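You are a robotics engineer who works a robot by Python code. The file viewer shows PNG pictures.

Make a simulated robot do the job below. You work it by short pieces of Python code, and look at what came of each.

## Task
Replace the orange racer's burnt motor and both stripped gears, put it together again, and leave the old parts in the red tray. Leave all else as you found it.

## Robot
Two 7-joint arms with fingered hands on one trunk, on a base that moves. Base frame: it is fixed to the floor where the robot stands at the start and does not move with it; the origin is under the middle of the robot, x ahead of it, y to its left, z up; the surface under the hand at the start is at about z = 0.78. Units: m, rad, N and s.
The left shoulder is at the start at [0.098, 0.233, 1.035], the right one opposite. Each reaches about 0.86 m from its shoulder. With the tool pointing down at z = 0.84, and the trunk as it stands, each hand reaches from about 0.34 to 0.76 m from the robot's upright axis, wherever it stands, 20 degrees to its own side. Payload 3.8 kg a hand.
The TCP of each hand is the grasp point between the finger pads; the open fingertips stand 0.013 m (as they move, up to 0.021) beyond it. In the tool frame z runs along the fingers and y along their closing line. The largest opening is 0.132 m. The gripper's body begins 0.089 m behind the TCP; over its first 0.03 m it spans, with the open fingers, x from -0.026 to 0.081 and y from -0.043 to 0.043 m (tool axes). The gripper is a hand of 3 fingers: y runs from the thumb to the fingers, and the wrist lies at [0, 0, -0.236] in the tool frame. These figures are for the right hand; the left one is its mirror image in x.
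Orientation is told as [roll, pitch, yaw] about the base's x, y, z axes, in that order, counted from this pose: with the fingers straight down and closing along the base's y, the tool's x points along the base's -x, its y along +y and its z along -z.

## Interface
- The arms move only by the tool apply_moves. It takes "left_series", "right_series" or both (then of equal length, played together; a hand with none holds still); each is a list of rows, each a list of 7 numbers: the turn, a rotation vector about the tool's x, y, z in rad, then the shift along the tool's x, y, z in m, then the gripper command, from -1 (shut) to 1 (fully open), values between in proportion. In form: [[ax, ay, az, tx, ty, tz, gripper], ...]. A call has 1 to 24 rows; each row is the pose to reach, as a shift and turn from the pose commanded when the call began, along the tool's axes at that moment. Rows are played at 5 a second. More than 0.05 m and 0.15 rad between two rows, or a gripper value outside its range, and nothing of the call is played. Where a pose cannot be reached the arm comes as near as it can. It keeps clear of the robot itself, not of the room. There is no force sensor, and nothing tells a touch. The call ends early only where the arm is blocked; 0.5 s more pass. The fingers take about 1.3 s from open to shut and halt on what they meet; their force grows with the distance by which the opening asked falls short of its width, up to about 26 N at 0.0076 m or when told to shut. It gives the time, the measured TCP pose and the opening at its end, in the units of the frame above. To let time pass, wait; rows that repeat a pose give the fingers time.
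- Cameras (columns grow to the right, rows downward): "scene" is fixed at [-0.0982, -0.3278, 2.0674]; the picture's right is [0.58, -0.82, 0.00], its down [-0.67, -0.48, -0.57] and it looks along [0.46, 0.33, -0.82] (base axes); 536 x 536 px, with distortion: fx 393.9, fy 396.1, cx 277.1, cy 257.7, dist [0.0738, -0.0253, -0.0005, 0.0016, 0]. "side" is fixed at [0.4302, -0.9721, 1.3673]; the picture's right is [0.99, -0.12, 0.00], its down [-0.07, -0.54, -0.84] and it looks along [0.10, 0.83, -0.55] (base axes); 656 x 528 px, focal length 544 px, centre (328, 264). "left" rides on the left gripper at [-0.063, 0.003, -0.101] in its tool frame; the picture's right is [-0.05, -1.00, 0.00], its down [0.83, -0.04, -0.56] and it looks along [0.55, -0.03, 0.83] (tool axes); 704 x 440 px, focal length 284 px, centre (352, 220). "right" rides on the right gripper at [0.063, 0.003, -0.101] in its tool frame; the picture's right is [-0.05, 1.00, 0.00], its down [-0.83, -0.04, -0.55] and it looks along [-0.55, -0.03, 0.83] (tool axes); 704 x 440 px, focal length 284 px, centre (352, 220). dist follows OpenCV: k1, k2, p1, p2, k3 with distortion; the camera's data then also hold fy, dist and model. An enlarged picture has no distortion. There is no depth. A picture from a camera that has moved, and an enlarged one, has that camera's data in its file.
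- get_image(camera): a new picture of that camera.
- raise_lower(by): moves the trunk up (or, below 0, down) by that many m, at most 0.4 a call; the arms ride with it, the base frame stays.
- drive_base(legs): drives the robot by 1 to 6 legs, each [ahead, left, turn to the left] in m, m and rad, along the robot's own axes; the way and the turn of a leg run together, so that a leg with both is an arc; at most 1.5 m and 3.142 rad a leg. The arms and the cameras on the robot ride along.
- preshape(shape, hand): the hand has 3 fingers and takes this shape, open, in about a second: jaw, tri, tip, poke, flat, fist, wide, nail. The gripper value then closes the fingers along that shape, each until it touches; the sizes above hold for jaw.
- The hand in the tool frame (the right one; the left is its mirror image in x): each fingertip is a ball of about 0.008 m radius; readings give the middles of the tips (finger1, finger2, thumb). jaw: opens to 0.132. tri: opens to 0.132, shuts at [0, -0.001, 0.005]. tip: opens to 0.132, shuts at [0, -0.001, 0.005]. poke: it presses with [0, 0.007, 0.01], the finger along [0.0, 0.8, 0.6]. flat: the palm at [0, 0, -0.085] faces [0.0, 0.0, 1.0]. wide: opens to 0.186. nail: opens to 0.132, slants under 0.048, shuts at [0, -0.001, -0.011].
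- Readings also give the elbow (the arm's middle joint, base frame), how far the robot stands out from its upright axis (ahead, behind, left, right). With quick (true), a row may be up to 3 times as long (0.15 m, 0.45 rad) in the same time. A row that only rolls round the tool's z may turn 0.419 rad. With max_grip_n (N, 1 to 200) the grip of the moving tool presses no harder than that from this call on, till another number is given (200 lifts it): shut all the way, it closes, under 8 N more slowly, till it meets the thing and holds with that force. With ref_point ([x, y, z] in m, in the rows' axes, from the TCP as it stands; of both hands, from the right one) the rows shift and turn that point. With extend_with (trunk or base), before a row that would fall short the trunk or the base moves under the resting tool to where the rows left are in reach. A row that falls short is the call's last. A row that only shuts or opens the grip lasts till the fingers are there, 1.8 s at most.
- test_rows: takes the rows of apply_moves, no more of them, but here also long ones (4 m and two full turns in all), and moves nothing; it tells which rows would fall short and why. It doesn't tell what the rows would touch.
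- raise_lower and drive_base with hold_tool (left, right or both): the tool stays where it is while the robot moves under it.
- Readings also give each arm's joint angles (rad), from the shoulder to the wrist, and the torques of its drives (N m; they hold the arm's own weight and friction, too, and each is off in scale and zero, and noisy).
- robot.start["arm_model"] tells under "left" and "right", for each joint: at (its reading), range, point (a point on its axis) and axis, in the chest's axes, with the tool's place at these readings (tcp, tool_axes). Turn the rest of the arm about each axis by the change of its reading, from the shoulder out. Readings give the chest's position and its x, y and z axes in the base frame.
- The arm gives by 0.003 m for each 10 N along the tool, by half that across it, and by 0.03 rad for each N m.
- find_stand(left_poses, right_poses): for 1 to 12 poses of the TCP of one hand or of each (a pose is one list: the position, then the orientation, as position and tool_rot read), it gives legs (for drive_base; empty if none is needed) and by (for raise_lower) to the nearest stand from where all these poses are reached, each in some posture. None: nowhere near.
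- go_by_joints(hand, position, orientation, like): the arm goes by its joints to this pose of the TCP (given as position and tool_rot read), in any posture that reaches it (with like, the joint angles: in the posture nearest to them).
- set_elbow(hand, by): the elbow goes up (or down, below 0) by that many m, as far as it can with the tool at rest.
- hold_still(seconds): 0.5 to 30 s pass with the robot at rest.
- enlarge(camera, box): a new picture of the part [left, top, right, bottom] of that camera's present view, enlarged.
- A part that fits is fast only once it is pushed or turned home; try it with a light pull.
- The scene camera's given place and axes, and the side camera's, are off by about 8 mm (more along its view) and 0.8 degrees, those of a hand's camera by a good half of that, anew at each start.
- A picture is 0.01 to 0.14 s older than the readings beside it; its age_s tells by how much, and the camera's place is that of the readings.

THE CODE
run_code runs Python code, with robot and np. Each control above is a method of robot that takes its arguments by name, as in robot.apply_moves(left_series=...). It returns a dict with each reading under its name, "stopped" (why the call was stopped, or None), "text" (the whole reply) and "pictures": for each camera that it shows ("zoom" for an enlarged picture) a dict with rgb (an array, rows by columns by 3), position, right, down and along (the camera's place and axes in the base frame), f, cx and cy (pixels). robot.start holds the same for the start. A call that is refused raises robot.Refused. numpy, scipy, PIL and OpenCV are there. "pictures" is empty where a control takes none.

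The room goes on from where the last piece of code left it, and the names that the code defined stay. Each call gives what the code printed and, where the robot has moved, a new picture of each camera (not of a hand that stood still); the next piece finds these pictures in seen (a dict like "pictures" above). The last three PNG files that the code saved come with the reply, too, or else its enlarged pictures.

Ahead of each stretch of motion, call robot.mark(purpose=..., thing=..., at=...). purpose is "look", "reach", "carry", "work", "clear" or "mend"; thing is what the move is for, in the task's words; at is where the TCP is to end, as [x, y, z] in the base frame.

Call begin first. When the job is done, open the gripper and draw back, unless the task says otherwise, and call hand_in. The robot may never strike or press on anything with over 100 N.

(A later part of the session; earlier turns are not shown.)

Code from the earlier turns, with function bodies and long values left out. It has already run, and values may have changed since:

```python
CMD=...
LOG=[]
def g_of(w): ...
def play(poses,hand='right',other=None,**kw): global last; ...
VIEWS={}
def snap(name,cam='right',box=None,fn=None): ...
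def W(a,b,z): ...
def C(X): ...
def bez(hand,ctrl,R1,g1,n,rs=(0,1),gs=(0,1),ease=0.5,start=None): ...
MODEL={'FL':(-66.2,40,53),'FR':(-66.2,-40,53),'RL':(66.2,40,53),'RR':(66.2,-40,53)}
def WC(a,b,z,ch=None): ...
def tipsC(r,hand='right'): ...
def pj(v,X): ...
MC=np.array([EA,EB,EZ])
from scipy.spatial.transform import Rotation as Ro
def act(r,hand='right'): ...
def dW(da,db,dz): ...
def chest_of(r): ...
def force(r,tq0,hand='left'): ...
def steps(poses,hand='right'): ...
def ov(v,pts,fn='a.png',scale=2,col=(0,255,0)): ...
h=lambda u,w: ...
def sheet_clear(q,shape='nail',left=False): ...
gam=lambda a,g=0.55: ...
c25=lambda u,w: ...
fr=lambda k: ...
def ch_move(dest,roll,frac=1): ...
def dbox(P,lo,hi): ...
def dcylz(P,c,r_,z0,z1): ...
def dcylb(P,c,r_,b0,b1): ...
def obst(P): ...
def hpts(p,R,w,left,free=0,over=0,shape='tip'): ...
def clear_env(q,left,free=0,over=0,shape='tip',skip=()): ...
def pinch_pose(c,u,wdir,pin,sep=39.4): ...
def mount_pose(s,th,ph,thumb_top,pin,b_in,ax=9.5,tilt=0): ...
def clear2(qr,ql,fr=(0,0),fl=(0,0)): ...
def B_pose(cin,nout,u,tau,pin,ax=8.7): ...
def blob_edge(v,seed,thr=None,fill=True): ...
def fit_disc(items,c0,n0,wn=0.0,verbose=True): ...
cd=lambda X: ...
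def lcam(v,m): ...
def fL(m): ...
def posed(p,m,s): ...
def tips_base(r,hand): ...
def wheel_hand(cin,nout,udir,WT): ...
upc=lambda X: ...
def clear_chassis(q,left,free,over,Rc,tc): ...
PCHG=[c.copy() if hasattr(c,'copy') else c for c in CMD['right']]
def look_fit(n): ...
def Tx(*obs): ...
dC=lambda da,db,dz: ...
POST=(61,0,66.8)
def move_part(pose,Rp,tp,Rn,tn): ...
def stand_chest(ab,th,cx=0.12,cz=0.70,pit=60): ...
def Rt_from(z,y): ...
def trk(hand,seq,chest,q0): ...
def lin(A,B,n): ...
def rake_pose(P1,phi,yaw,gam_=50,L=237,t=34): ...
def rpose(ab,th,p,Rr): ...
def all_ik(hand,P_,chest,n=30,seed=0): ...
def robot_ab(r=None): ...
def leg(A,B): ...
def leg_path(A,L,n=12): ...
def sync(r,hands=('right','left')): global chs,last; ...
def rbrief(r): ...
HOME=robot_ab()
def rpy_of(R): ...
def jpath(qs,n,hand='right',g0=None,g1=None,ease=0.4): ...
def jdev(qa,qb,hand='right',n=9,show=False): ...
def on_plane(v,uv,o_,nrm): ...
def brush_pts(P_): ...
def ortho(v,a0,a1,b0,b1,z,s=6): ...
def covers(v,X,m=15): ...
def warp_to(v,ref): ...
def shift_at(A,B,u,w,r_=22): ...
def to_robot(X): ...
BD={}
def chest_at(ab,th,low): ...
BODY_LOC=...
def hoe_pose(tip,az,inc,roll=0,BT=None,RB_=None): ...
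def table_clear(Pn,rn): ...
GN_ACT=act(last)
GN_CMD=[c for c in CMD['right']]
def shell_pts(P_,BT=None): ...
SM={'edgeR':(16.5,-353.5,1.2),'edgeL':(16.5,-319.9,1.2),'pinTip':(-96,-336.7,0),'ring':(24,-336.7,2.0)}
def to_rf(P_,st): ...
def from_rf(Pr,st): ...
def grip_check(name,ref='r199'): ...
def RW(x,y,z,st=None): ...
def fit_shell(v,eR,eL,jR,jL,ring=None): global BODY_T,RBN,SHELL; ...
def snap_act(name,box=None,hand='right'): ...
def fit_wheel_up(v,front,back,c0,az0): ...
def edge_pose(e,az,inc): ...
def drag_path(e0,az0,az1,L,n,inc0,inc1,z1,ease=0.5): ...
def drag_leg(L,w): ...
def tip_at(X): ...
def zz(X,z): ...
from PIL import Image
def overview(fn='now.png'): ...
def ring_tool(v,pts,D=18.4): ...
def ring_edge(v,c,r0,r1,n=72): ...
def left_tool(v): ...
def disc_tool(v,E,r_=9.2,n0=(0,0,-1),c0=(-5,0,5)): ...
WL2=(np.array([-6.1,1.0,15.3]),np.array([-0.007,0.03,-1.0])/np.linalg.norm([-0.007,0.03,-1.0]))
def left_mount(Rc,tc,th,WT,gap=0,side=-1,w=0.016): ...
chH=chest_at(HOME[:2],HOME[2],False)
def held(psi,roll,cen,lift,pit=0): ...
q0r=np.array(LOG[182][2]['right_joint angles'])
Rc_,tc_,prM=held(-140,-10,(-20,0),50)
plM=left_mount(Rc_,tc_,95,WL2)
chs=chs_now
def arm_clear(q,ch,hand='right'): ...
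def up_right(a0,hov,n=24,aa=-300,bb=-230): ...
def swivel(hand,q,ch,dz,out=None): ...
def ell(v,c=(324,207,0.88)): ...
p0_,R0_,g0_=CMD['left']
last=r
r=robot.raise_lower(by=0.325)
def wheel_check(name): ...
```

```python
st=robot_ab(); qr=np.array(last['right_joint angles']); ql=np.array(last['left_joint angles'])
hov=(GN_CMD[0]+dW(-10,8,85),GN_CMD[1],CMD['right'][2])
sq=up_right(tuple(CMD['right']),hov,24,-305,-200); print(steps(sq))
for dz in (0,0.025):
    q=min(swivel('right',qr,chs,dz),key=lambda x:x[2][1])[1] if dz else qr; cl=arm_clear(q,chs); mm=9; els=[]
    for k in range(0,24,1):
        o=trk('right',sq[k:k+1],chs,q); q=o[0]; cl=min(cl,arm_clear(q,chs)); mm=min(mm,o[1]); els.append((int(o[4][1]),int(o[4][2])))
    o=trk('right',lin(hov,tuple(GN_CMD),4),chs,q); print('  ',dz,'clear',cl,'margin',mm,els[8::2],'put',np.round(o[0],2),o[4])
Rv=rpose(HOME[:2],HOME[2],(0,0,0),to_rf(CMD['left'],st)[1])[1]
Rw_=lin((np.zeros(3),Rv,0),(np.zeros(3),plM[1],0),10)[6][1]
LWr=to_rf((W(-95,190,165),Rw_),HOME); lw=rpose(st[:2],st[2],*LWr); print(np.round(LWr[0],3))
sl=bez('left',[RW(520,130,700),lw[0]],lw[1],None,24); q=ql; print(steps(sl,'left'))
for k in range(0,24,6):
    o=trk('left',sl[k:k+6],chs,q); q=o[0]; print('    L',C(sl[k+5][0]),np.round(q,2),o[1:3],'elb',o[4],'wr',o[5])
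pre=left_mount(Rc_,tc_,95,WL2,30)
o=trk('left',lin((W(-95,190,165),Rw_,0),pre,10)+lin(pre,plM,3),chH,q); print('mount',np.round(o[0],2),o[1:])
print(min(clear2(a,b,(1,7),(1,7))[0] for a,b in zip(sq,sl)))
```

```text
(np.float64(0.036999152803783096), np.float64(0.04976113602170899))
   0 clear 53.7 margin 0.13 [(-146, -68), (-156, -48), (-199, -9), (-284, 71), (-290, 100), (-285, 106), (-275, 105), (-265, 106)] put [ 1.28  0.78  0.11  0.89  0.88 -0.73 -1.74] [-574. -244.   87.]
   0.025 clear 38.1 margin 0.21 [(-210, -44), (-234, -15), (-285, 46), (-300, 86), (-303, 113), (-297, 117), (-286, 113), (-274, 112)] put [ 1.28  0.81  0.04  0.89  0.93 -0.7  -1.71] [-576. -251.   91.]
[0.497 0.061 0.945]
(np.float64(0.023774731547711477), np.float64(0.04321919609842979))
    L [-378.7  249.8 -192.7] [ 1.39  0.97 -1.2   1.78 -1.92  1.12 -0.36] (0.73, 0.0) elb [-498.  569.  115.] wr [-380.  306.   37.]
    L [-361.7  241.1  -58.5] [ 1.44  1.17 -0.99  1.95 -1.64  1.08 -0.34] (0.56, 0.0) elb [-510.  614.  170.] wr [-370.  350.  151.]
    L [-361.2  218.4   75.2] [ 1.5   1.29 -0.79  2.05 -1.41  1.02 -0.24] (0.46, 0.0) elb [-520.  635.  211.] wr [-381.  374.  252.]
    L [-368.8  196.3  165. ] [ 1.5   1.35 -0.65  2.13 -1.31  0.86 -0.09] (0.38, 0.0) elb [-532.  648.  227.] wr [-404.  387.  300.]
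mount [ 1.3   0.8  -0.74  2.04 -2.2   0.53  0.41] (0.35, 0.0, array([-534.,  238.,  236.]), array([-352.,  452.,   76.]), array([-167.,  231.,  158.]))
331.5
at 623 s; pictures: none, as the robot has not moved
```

```python
r=play(sq,'right',other=sl); chs=chest_of(r); rbrief(r); wheel_check('l225')
snap('s225','side',[120,330,340,480],'a.png')
```

```text
t 628.2 right pos [ 0.344 -0.435  0.885] err mm [-0.3  2.6  3.1] rot err mrad [-7. -2.  1.] w 0.0289 stopped None
t 628.2 stopped None robot [-869.7  182.1   -5.3] out [0.84, 0.283, 0.565, 0.506] trunk [-0.326, 0.156] chest [-0.1925, 0.2642, 1.0248] [ 0.792 -0.33  -0.514]
  right [ -92.3 -327.3  104.8] elbow [-552.6 -218.8   90.1] q [1.356, 0.668, 0.414, 1.107, 0.585, -1.052, -1.73] w 0.0289
  left [-369.7  196.1  165.1] elbow [-529.2  648.   227.2] q [1.492, 1.36, -0.648, 2.135, -1.306, 0.86, -0.098] w 0.0168
[330.12 203.17 137.83 158.43  93.68]
l225 tool [-4.06  1.4   3.64] [-0.016  0.031 -0.999] table [-365.6  196.3  160.8]
at 628 s; pictures: scene, right, left, side, b.png, a.png
```

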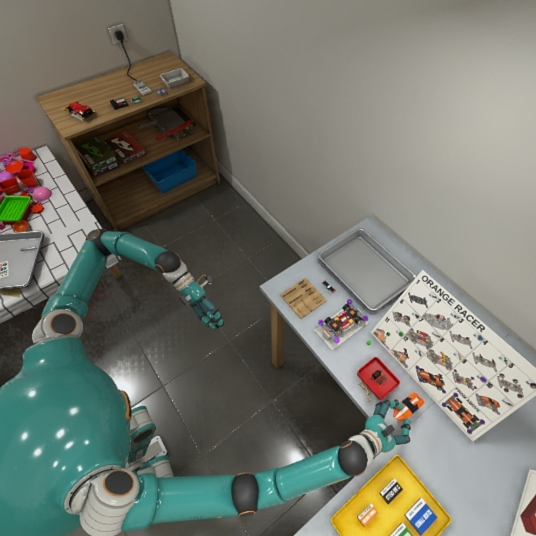

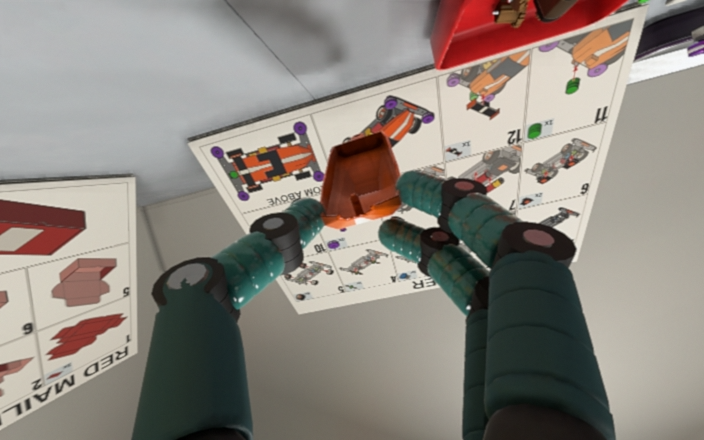

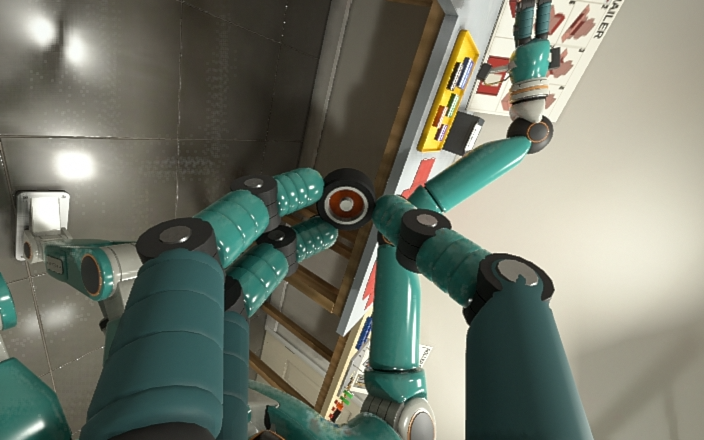

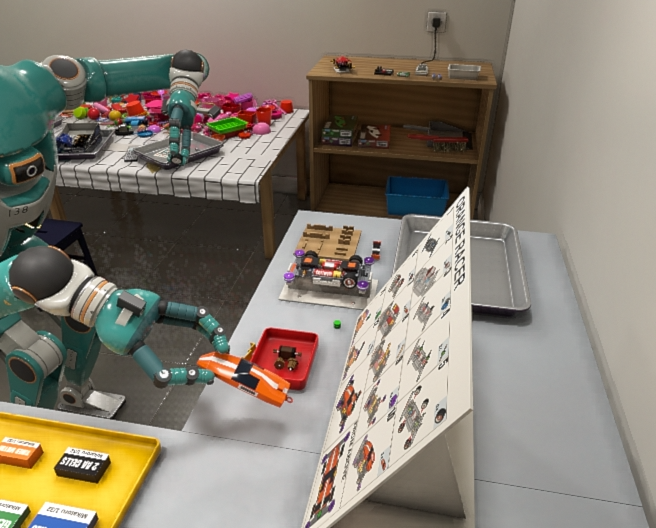

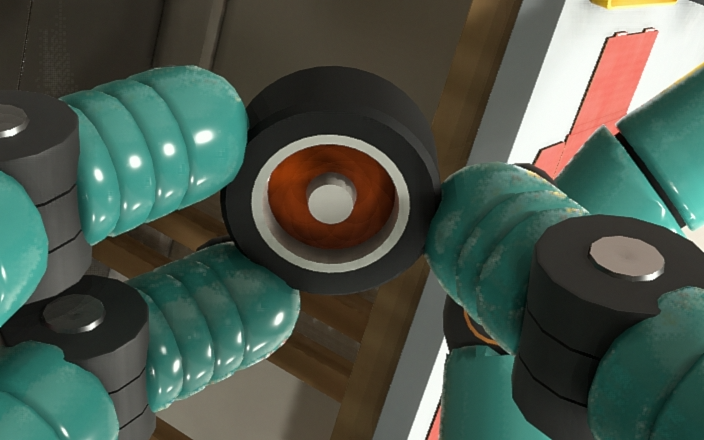

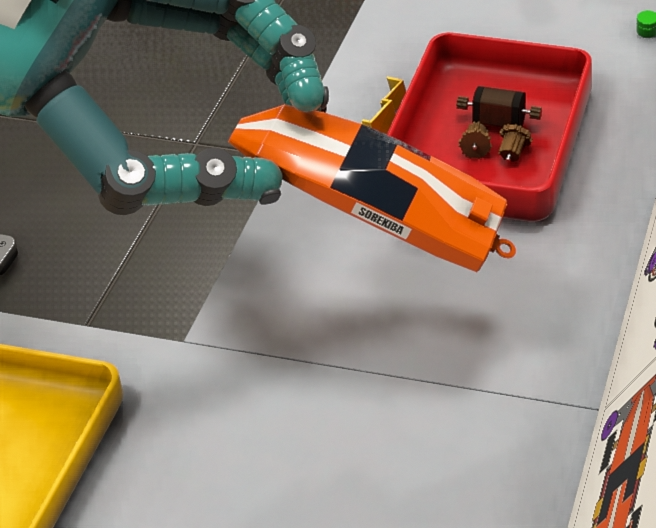

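```python
snap_act('r225',[280,125,440,235]); gam(VIEWS['r225']['rgb'],0.7).resize((1408,880),Image.LANCZOS).save('a.png'); print(BODY_LOC,SM,BD['j1 R top'],BD['j1 L top'])
```

```text
{'tip': (29, -336.7, 1.5), 'edgeR': (16.5, -353.5, 1.2), 'edgeL': (16.5, -319.9, 1.2), 'edge': (16.5, -336.7, 1.2), 'nose': (-104.8, -336.7, 4), 'stub': (7.6, -336.7, 21), 'pinch': (np.float64(-80.0), np.float64(-336.7), np.float64(12.3))} {'edgeR': (16.5, -353.5, 1.2), 'edgeL': (16.5, -319.9, 1.2), 'pinTip': (-96, -336.7, 0), 'ring': (24, -336.7, 2.0)} [ -90.327 -353.545   13.618] [ -91.081 -320.184   13.027]
at 628 s; pictures: a.png
```

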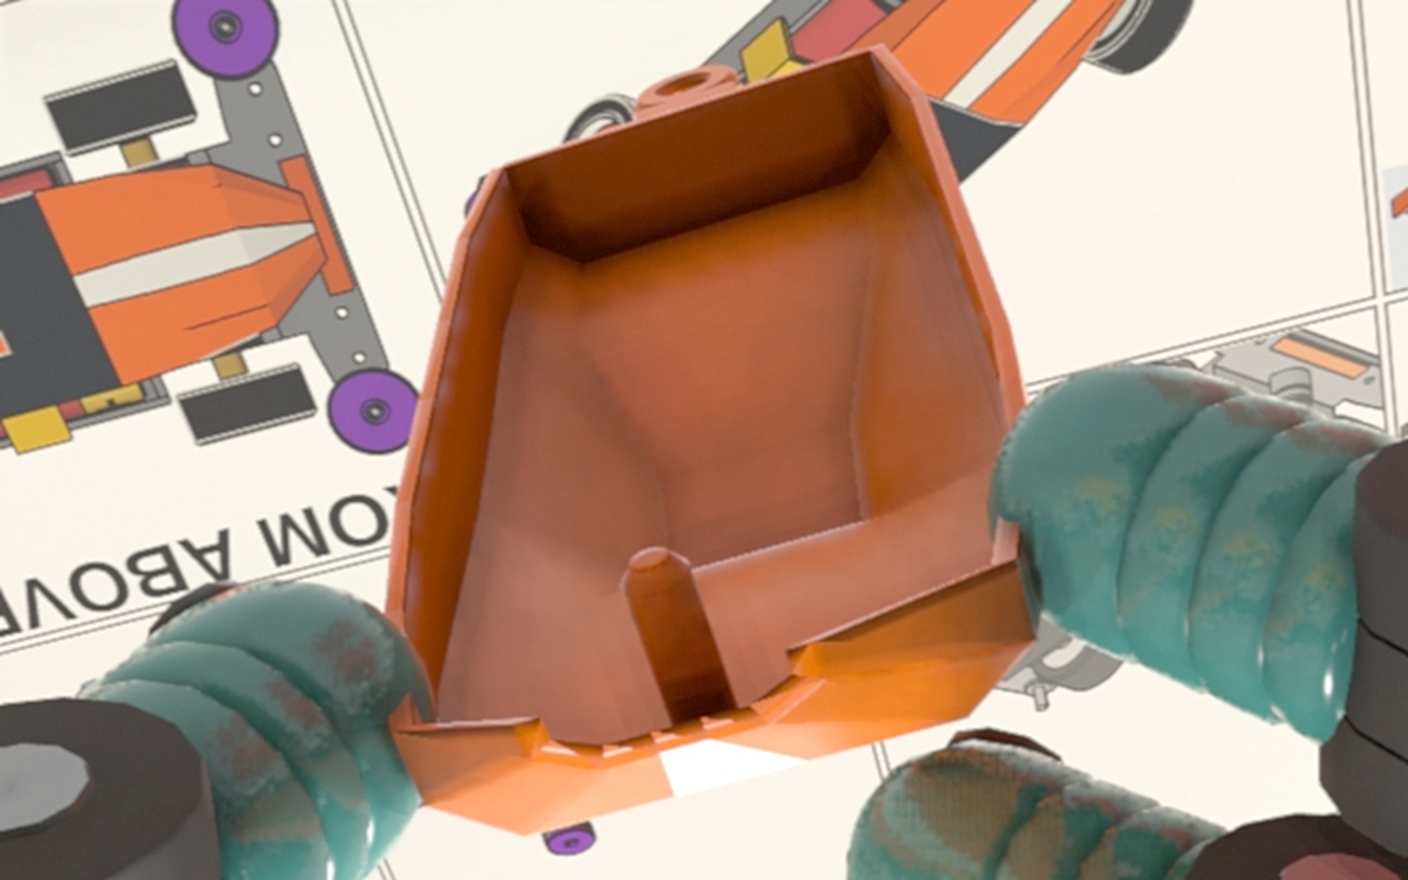

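```python
BODY_LOC['pin']=(-96,-336.7,0)
fit_shell('r225',h(490,168),h(884,45),h(422,805),h(1036,637),h(686,86))
print({k:np.round(v,1) for k,v in shell_pts(act(last,'right')).items()})
print({k:np.round(v,1) for k,v in shell_pts(GN_ACT).items()}, C(GN_ACT[0]),C(GN_CMD[0]))
pa=act(last,'right'); sp_=shell_pts(pa); ov('s225',[W(*sp_[k]) for k in ('tip','edgeR','nose','stub')],'a.png')
for dp in (0,-5):
    Rn_=MC.T@Ro.from_euler('y',dp,degrees=True).as_matrix()@MC@GN_CMD[1]
    for w in (27,44):
        Pn,rn=hpts(GN_CMD[0],Rn_,w,False); print(dp,w,table_clear(Pn,rn))
```

```text
shell turned [-0.3 16.4  0.6] shift [ 1.  -0.2  0.1] res [ 10.  -6. -11.   0.  -2.   1.   2.  -0.   1.   5.]
{'tip': array([   8.1, -324.6,   52.5]), 'edgeR': array([  -3.9, -341.2,   56.8]), 'edgeL': array([  -3.7, -307.6,   55.9]), 'edge': array([  -3.8, -324.4,   56.3]), 'nose': array([-117.3, -322.5,   99.1]), 'stub': array([  -5.6, -323.7,   78. ]), 'pinch': array([ -91.2, -322.7,   98.7]), 'pin': array([-110.3, -322.8,   92.4])}
{'tip': array([  18.4, -333.9,  -34.4]), 'edgeR': array([   6.5, -350.5,  -30.1]), 'edgeL': array([   6.6, -316.9,  -30.9]), 'edge': array([   6.5, -333.7,  -30.5]), 'nose': array([-106.9, -332.2,   12.4]), 'stub': array([   4.7, -333.2,   -8.9]), 'pinch': array([ -80.8, -332.3,   12. ]), 'pin': array([-100. , -332.4,    5.8])} [ -81.9 -337.    18.1] [ -81.3 -337.6   16.7]
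0 27 {'main': 0.4, 'rtable': 2.1, 'ytray': 6.7, 'apron': 43.9, 'mapron': 30.4, 'leg': 37.9, 'floor': 771.1, 'skirt': 542.4}
0 44 {'main': 2.1, 'rtable': 0.2, 'ytray': 5.4, 'apron': 39.6, 'mapron': 30.2, 'leg': 33.9, 'floor': 771.1, 'skirt': 539.8}
-5 27 {'main': 0.5, 'rtable': 2.3, 'ytray': 2.6, 'apron': 42.4, 'mapron': 30.5, 'leg': 36.9, 'floor': 760.2, 'skirt': 542.4}
-5 44 {'main': 2.4, 'rtable': 0.4, 'ytray': 1.1, 'apron': 38.3, 'mapron': 30.4, 'leg': 33.2, 'floor': 760.2, 'skirt': 539.8}
at 628 s; pictures: a.png
```

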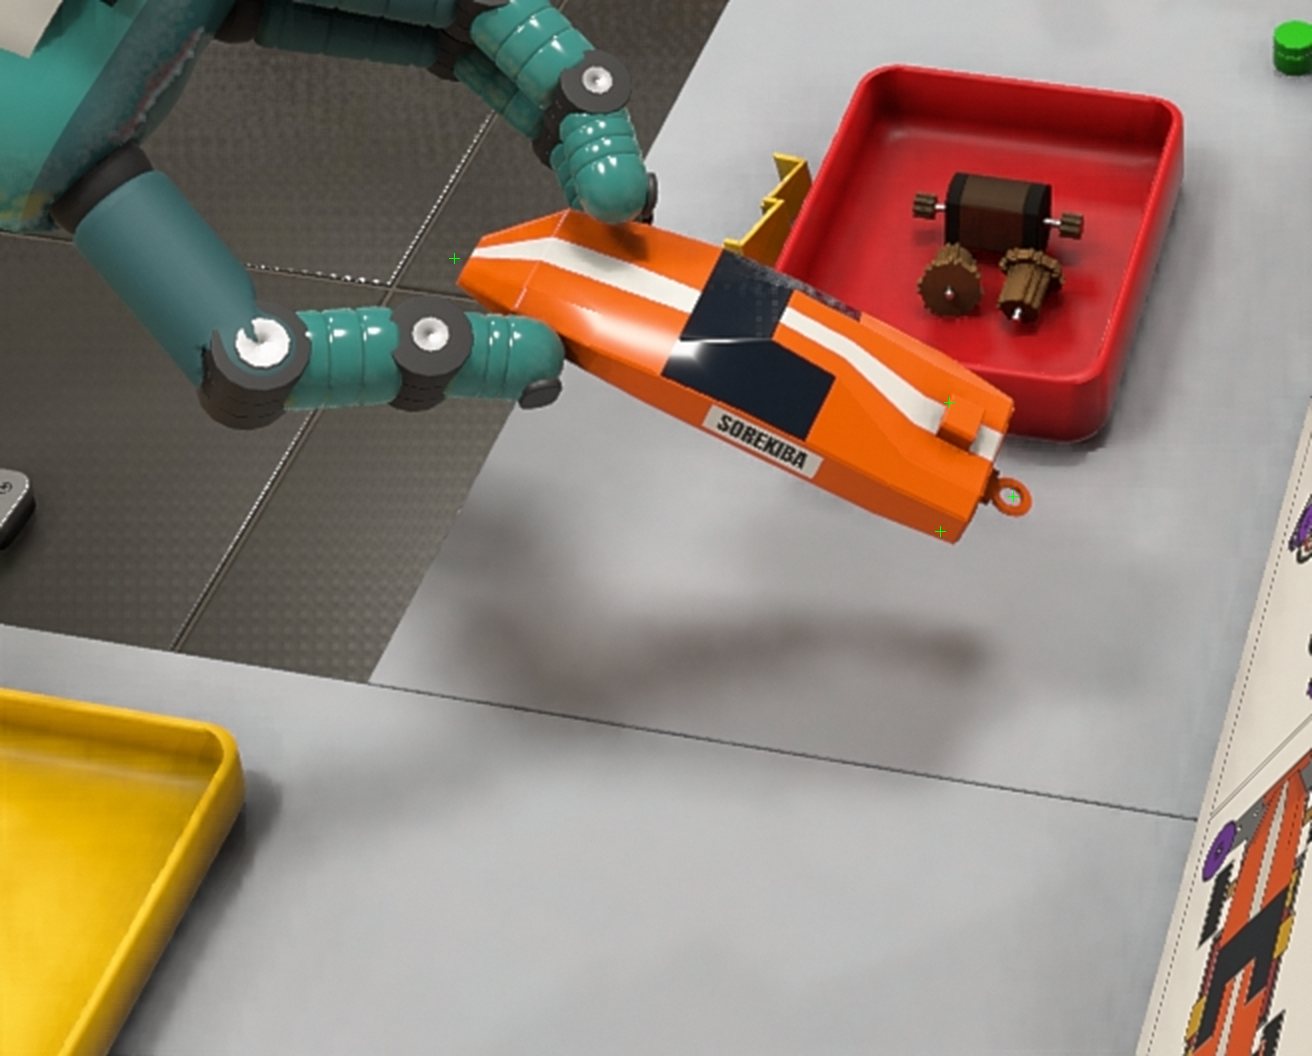

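```python
robot.mark(purpose='carry',thing='racer body, back to its resting place',at=[float(x) for x in GN_CMD[0]])
g_=CMD['right'][2]; PUT=(GN_CMD[0]+dW(-1,3,0.3),GN_CMD[1],g_)
tq=np.array(last['right_joint torques'])
sq=[(PUT[0]+dW(da,db,dz),PUT[1],g_) for da,db,dz in ((-6,4,76),(-3,2,62),(0,0.5,49),(2,0,40),(3,0,34),(2,0,28),(1,0,22),(0.5,0,16),(0,0,11),(0,0,6),(0,0,3))]
r=play(sq,'right'); print(C(r['right_position']),C(r['right_elbow']),force(r,tq,'right'))
snap('s226','side',[120,330,340,480],'a.png')
```

```text
t 630.7 right pos [ 0.351 -0.445  0.803] err mm [-0.4  0.7  3.2] rot err mrad [-8. -1. -1.] w 0.0286 stopped None
[ -82.8 -334.1   23.2] [-563.3 -211.7   70.9] [-5.4  2.4  1.3]
at 631 s; pictures: scene, right, side, a.png
```

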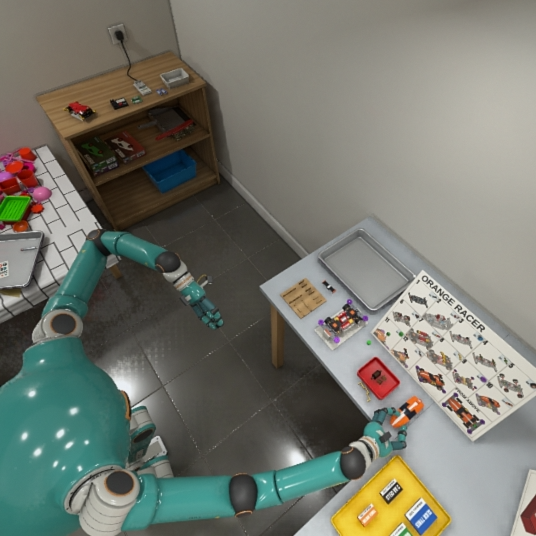

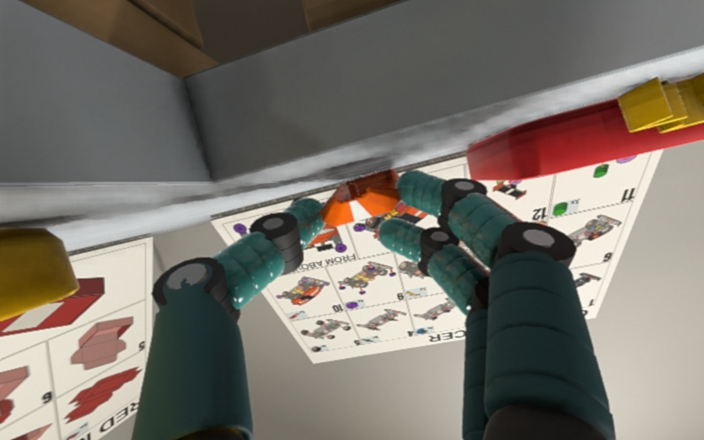

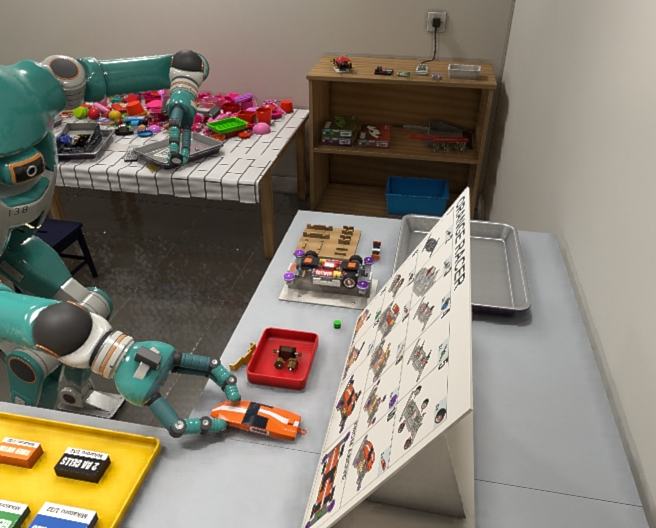

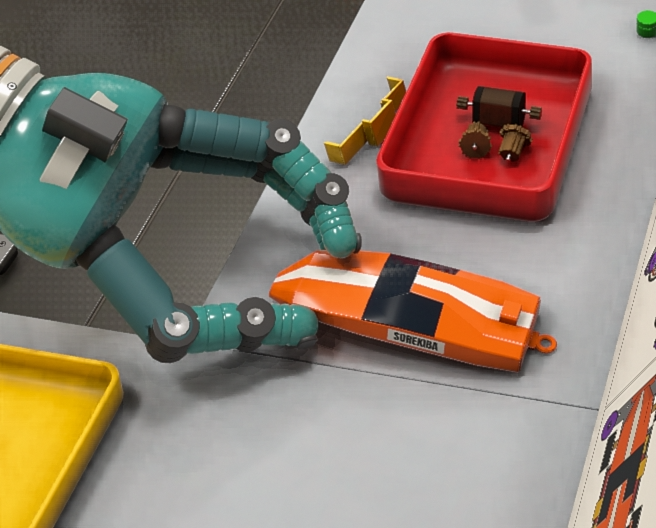

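```python
p0_,R0_,g_=CMD['right']; pe=p0_+dW(0,0,-4)
r=play([(p0_+dW(0,0,-2),R0_,g_),(pe,R0_,g_)],'right'); print(C(r['right_position']),force(r,tq,'right'))
robot.mark(purpose='clear',thing='racer body',at=[float(x) for x in pe+dW(-30,10,60)])
go=g_of(0.046)
r=play([(pe,R0_,go),(pe+dW(-2,0,5),R0_,go),(pe+dW(-8,1,18),R0_,go),(pe+dW(-18,5,38),R0_,go),(pe+dW(-30,12,60),R0_,go)],'right'); chs=chest_of(r)
snap('s227','side',[120,330,340,480],'a.png')
st=robot_ab(); qr=np.array(last['right_joint angles']); print(np.round(qr,2))
RW_r=to_rf((W(-40,-30,190),PCHG[1]),HOME); tg=rpose(st[:2],st[2],*RW_r); print(RW_r[0],C(tg[0]))
sq=bez('right',[CMD['right'][0]+dW(-60,40,110),tg[0]],tg[1],g_of(0.06),20); o=trk('right',sq,chs,qr); print(np.round(o[0],2),o[1:])
o2=trk('right',lin((W(-40,-30,190),PCHG[1],0),tuple(PCHG),5),chH,o[0]); print(np.round(o2[0],2),o2[1:])
qg=trk('right',[tg]*3,chs,q0r)[0]; print(np.round(qg,2),jdev(qr,qg,'right',9,True))
```

```text
t 631.4 right pos [ 0.353 -0.444  0.799] err mm [1.5 1.  3.4] rot err mrad [-9. -3. -0.] w 0.029 stopped None
[ -81.1 -333.3   19.4] [-5.1  2.3  1.2]
t 633.7 right pos [ 0.327 -0.424  0.859] err mm [0.1 0.9 2.6] rot err mrad [-8. -1. -3.] w 0.0459 stopped None
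[ 1.25  0.63  0.43  1.23  0.58 -1.06 -1.7 ]
[ 0.484 -0.166  0.97 ] [-403.7  -27.6  190. ]
[ 2.38  1.19 -1.47  1.59  2.2  -1.77 -0.47] (0.21, 0.0, array([-792.,  -60.,  256.]), array([-560., -254.,  373.]), array([-344.,  -53.,  417.]))
[ 2.17  1.05 -1.55  1.48  2.04 -1.55 -0.58] (0.28, 0.0, array([-386., -210.,  252.]), array([ -73., -264.,  312.]), array([ 64.,   0., 281.]))
   [-113.4 -321.8   78.2] wrist [-324.5 -320.6  184.5] elb [-574.7 -217.1   57.6]
   [ -86.7 -189.5  172.2] wrist [-294.8 -245.2  269.5] elb [-542.9 -216.7  105. ]
   [-102.2  -72.7  228.4] wrist [-287.9 -171.7  336.2] elb [-521.3 -215.8  154.6]
   [-142.3   13.1  247.6] wrist [-294.8 -107.5  382.2] elb [-509.5 -215.6  204.4]
   [-192.5   60.2  239.7] wrist [-307.4  -58.3  409. ] elb [-507.  -216.9  252.8]
   [-244.4   69.5  219.3] wrist [-319.9  -27.8  421. ] elb [-513.  -220.2  298.2]
   [-296.    49.5  199.4] wrist [-329.5  -17.4  423.6] elb [-526.5 -226.1  339.5]
   [-348.7   12.7  188.7] wrist [-336.7  -26.6  421.5] elb [-546.6 -234.6  375.5]
   [-403.7  -27.6  190. ] wrist [-343.6  -53.   417.2] elb [-572.  -245.6  405.1]
[ 2.56  1.19 -1.73  1.59  2.3  -1.67 -0.56] (270, array([-87.,  70., 248.]), array([-404., -322.,   78.]))
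at 634 s; pictures: scene, right, side, a.png
```

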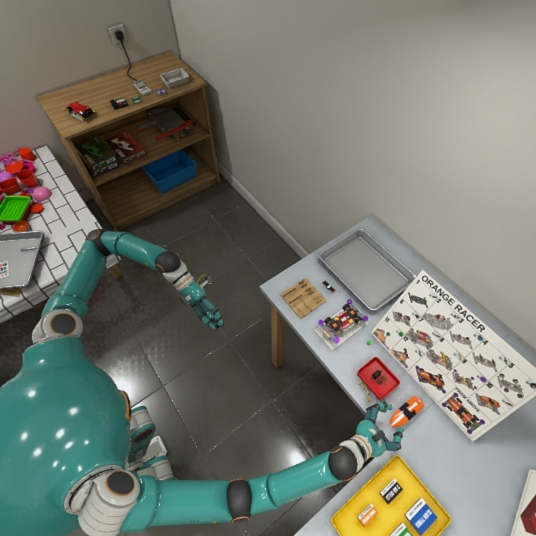

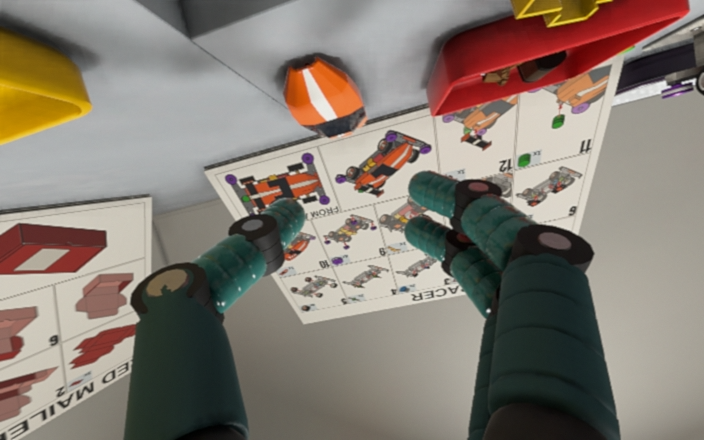

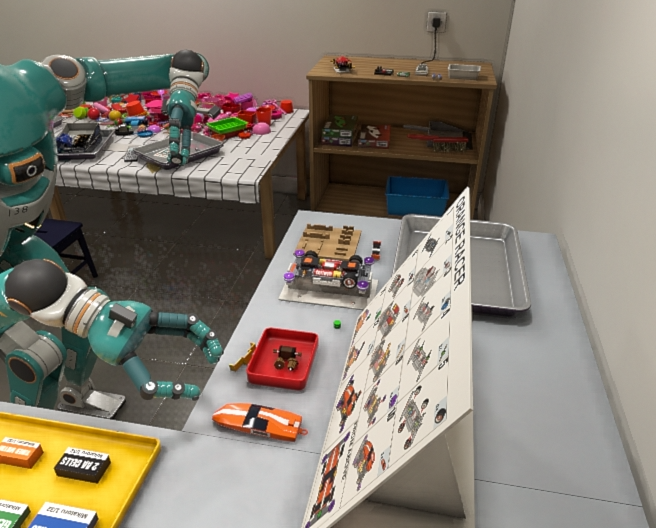

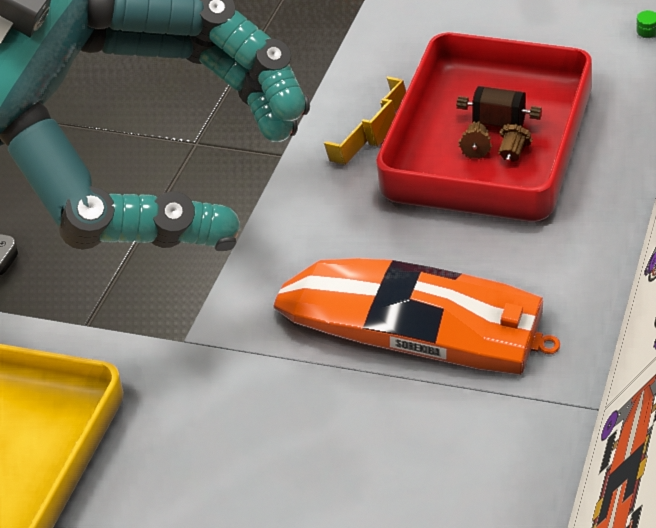

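```python
Rapp=LOG[181][1][1]
RW_r=to_rf((W(-35,-20,150),PCHG[1]),HOME); tg=rpose(st[:2],st[2],*RW_r)
sq=bez('right',[CMD['right'][0]+dW(-60,40,90),tg[0]],tg[1],g_of(0.06),18); o=trk('right',sq,chs,qr); print(np.round(o[0],2),o[1:],steps(sq))
Lg=leg(st,HOME); Prr=RW_r; Plr=to_rf(CMD['left'],st)
for s_ in leg_path(st,Lg,4): print(np.round(s_),C(rpose(s_[:2],s_[2],*Prr)[0]),C(rpose(s_[:2],s_[2],*Plr)[0]))
robot.mark(purpose='mend',thing='chassis, to hold it for the fallen front wheel',at=[float(x) for x in PCHG[0]])
r=play(sq,'right'); chs=chest_of(r)
if not r['stopped']:
    r=robot.drive_base(legs=[leg(robot_ab(),HOME)]); sync(r); rbrief(r); wheel_check('l228')
```

```text
[ 2.2   1.15 -1.32  1.61  2.09 -1.77 -0.43] (0.21, 0.0, array([-791.,  -60.,  253.]), array([-545., -255.,  333.]), array([-335.,  -46.,  377.])) (np.float64(0.029941855389106473), np.float64(0.07554927501416886))
[-870.  182.   -5.] [-395.2  -20.4  150. ] [-368.8  196.3  165. ]
[-798.  121.    0.] [-305.6  -33.8  150. ] [-301.   184.5  165. ]
[-720.   66.    6.] [-215.1  -38.2  150. ] [-232.2  179.4  165. ]
[-638.   20.   12.] [-124.6  -33.6  150. ] [-163.3  181.3  165. ]
[-551.  -18.   18.] [-35. -20. 150.] [-94.9 189.9 165. ]
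t 637.8 right pos [ 0.148 -0.05   0.929] err mm [-0.1  1.9 -1. ] rot err mrad [-10.   2.   0.] w 0.0596 stopped None
t 640.8 stopped None robot [-551.9  -14.6   17.5] out [0.605, 0.282, 0.565, 0.47] trunk [-0.329, 0.152] chest [0.0538, -0.0017, 1.0282] [ 0.86   0.001 -0.51 ]
  right [-35.9 -18.6 151.3] elbow [ -70.2 -279.3  267.7] q [1.906, 1.028, -0.848, 1.611, 1.892, -2.012, -0.307] w 0.0596
  left [-94.9 190.5 165.2] elbow [-418.5  544.3  230.1] q [1.48, 1.356, -0.653, 2.133, -1.311, 0.853, -0.105] w 0.0168
[326.94 202.68 140.84 158.41  96.53]
l228 tool [-4.08  1.77  3.71] [-0.058  0.049 -0.997] table [-89.6 189.9 158.6]
at 641 s; pictures: scene, right, left, side, b.png
```

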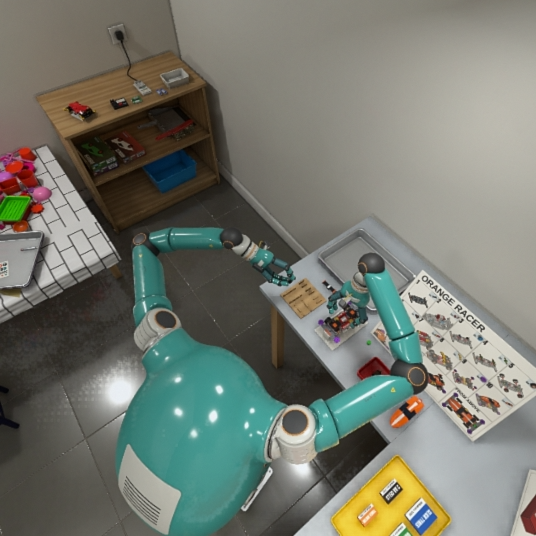

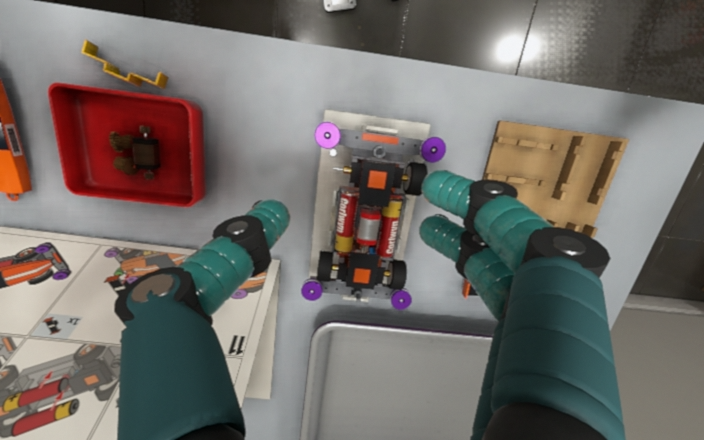

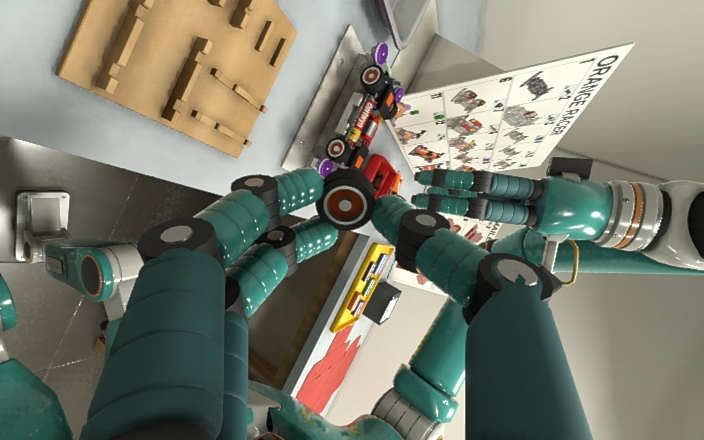

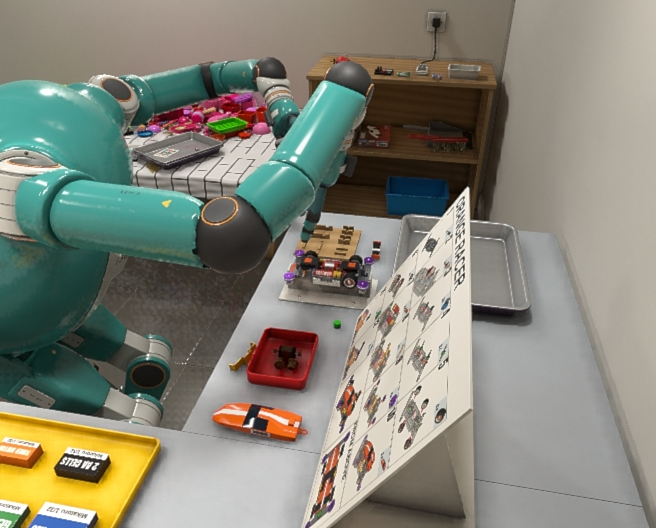

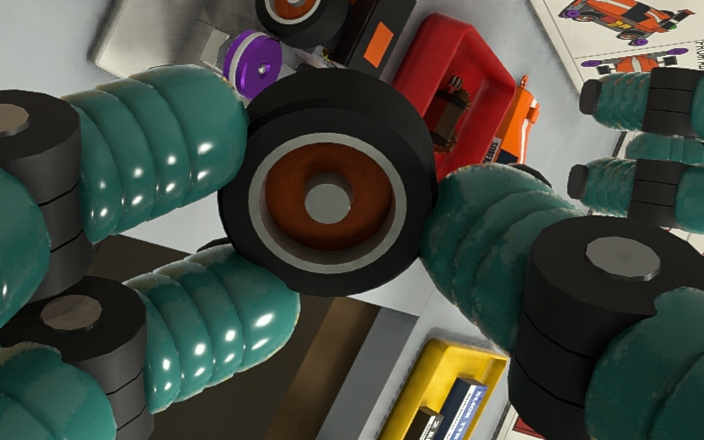

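```python
snap_act('r228',[210,105,546,315]); ov('r228',[WC(*MODEL[k]) for k in ('FL','FR','RL','RR')]+[WC(*POST),WC(-42.1,-33,49.5)],'a.png')
qr=np.array(last['right_joint angles'])
print(trk('right',lin(CMD['right'],tuple(PCHG),8),chs,qr))
```

```text
(array([ 2.006,  1.032, -1.31 ,  1.493,  1.918, -1.663, -0.526]), 0.2, 0.0, array([-384., -210.,  252.]), array([ -67., -269.,  279.]), array([ 64.,   0., 281.]))
at 641 s; pictures: a.png
```

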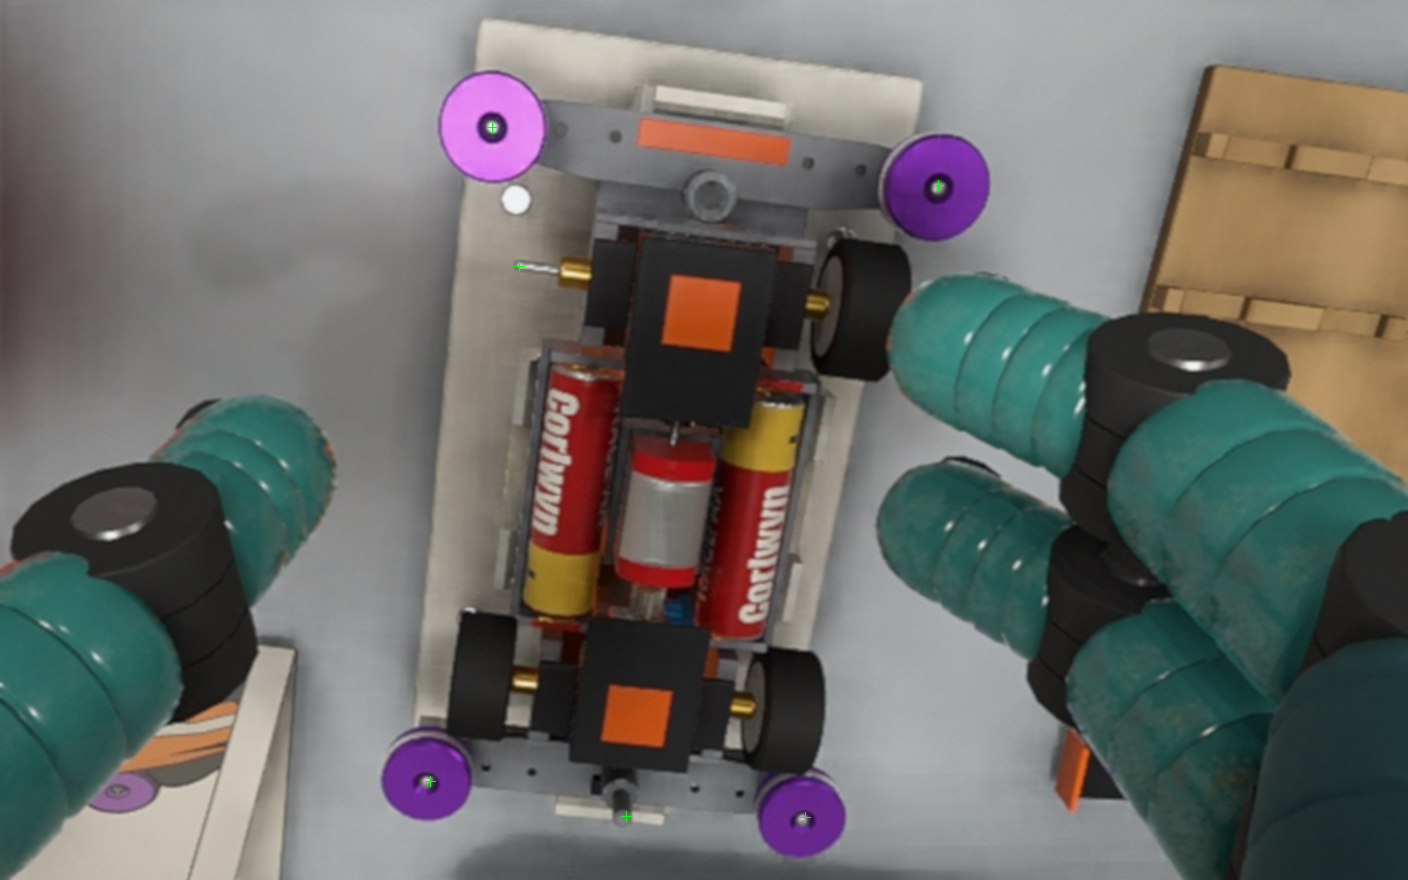

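```python
print('earlier actual',C(LOG[182][2]['right_position']),LOG[182][2]['right_fingertips'],LOG[183][2]['right_fingertips'],LOG[185][2]['right_fingertips'])
sq=bez('right',[PCHG[0]+dW(0,0,70),PCHG[0]+dW(0,0,10)],PCHG[1],g_of(0.060),10)
q1=trk('right',sq+[tuple(PCHG)],chs,qr)[0]
for psi in (-125,-140):
    Rc_,tc_,prM=held(psi,-10,(-20,0),50)
    up=held(0,0,(0,0),40)[2]
    o=trk('right',lin(tuple(PCHG),up,4)+lin(up,prM,16),chs,q1); print(psi,np.round(o[0],2),o[1:], [sheet_clear(s,'tip') for s in lin(up,prM,8)])
r=play(sq,'right'); print(C(r['right_position']),np.round(r['right_joint angles'],2),tipsC(r))
snap_act('r229',[184,90,520,300]); ov('r229',[WC(*MODEL[k]) for k in ('FL','FR','RL','RR')]+[WC(-42.1,-33,49.5)]+[WC(*MODEL[k]) for k in ('cRFl','cRFr')],'a.png')
```

```text
earlier actual [-1.8  0.3 54.8] [[0.0125, 0.0324, 0.006], [-0.012, 0.0307, 0.0054], [0.0, -0.034, 0.0035]] [[0.0119, 0.0299, 0.0047], [-0.0117, 0.0323, 0.0046], [0.0003, -0.033, 0.004]] [[0.0119, 0.0299, 0.0047], [-0.0117, 0.0323, 0.0046], [0.0003, -0.0336, 0.004]]
-125 [ 2.21  1.47 -1.51  2.11  1.74 -1.03  1.92] (0.25, 0.0, array([-384., -209.,  256.]), array([-126., -384.,  344.]), array([-51., -96., 319.])) [89.6, 89.8, 95.9, 99.9, 92.1, 89.2, 93.0, 101.0]
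-140 [ 2.24  1.45 -1.52  2.18  1.59 -1.07  2.32] (0.25, 0.0, array([-384., -209.,  257.]), array([-124., -378.,  348.]), array([-75., -84., 319.])) [88.8, 90.0, 98.7, 95.0, 88.4, 89.9, 98.0, 105.6]
t 643.1 right pos [ 0.53  -0.151  0.842] err mm [ 0.9 -1.2 -1.4] rot err mrad [-2.  3.  7.] w 0.0596 stopped None
[-0.1 -0.4 62. ] [ 1.92  1.   -1.13  1.48  1.84 -1.78 -0.5 ] [array([-19.3,  33.7,  62.5]), array([ 2.8, 38.2, 55.9]), array([  6.1, -39.8,  56. ])]
at 643 s; pictures: scene, right, side, a.png
```

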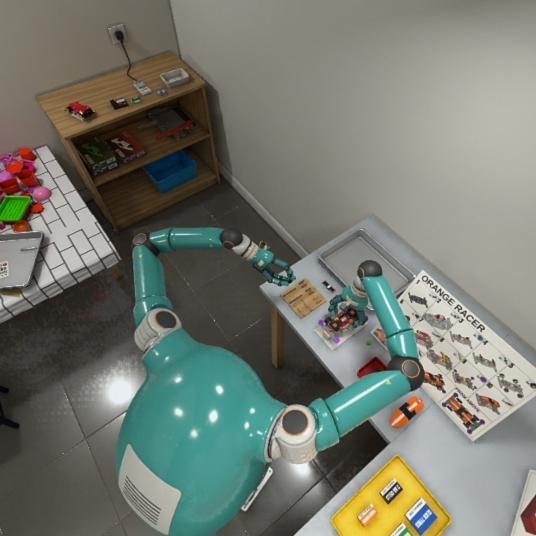

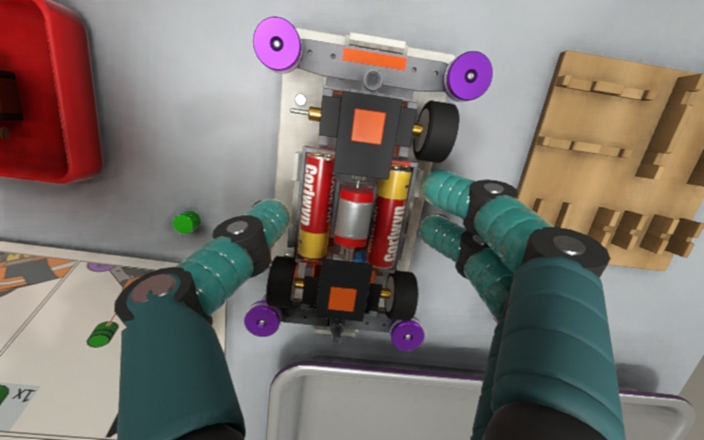

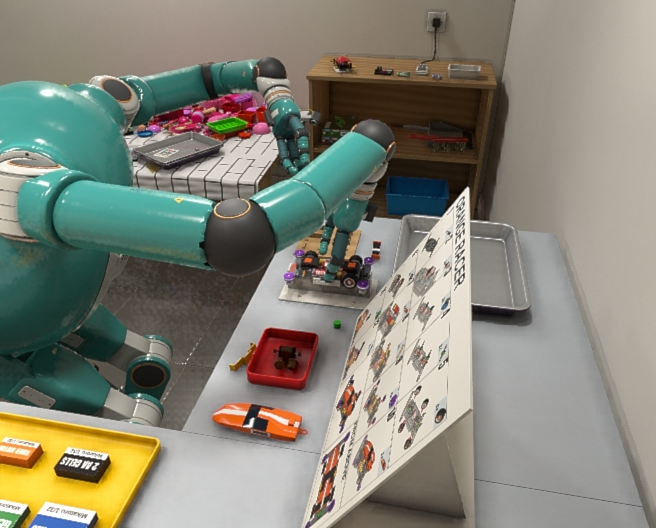

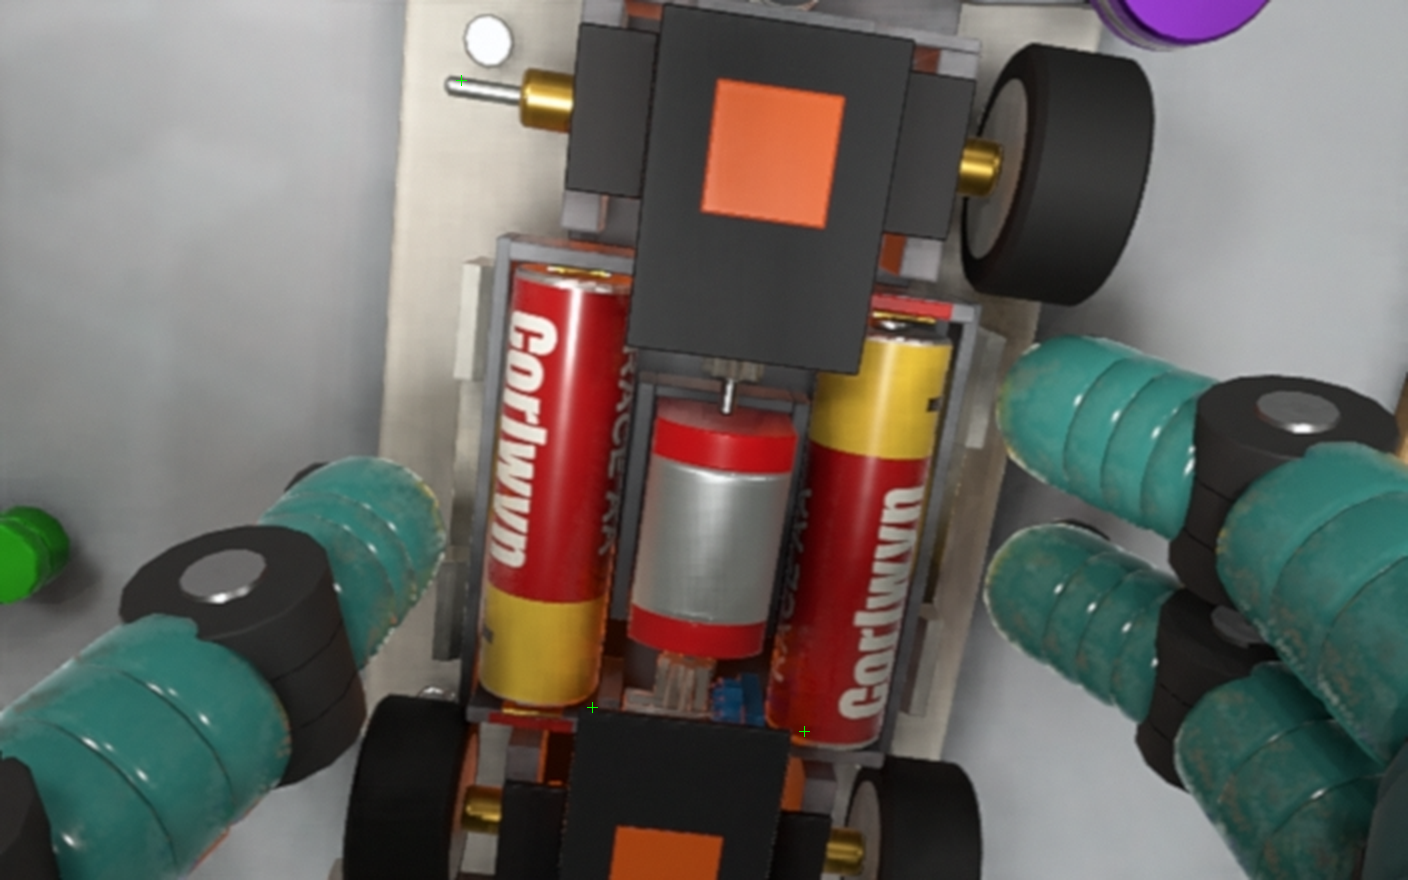

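```python
snap('r229f','right'); 
def rollers(v,guess=None,Rg=np.eye(3),tg=(0,0,0),frame='C'):
    """zoom on each roller of the right camera's view; returns views"""
    F=WC if frame=='C' else W; S=Image.new('RGB',(1408,880)); out=[]
    for i,k in enumerate(('FR','FL','RR','RL')):
        (u,w),_=pj(v,F(*(np.array(tg)+Rg@np.array(MODEL[k])))); u=float(np.clip(u,58,645)); w=float(np.clip(w,37,402))
        snap(v+k,VIEWS[v]['cam'],[u-57,w-36,u+57,w+36]); VIEWS[v+k]['cmd']=VIEWS[v]['cmd']; S.paste(gam(VIEWS[v+k]['rgb'],0.7),(704*(i%2),440*(i//2)))
    S.save('a.png')
rollers('r229f')
```

```text
at 643 s; pictures: a.png
```

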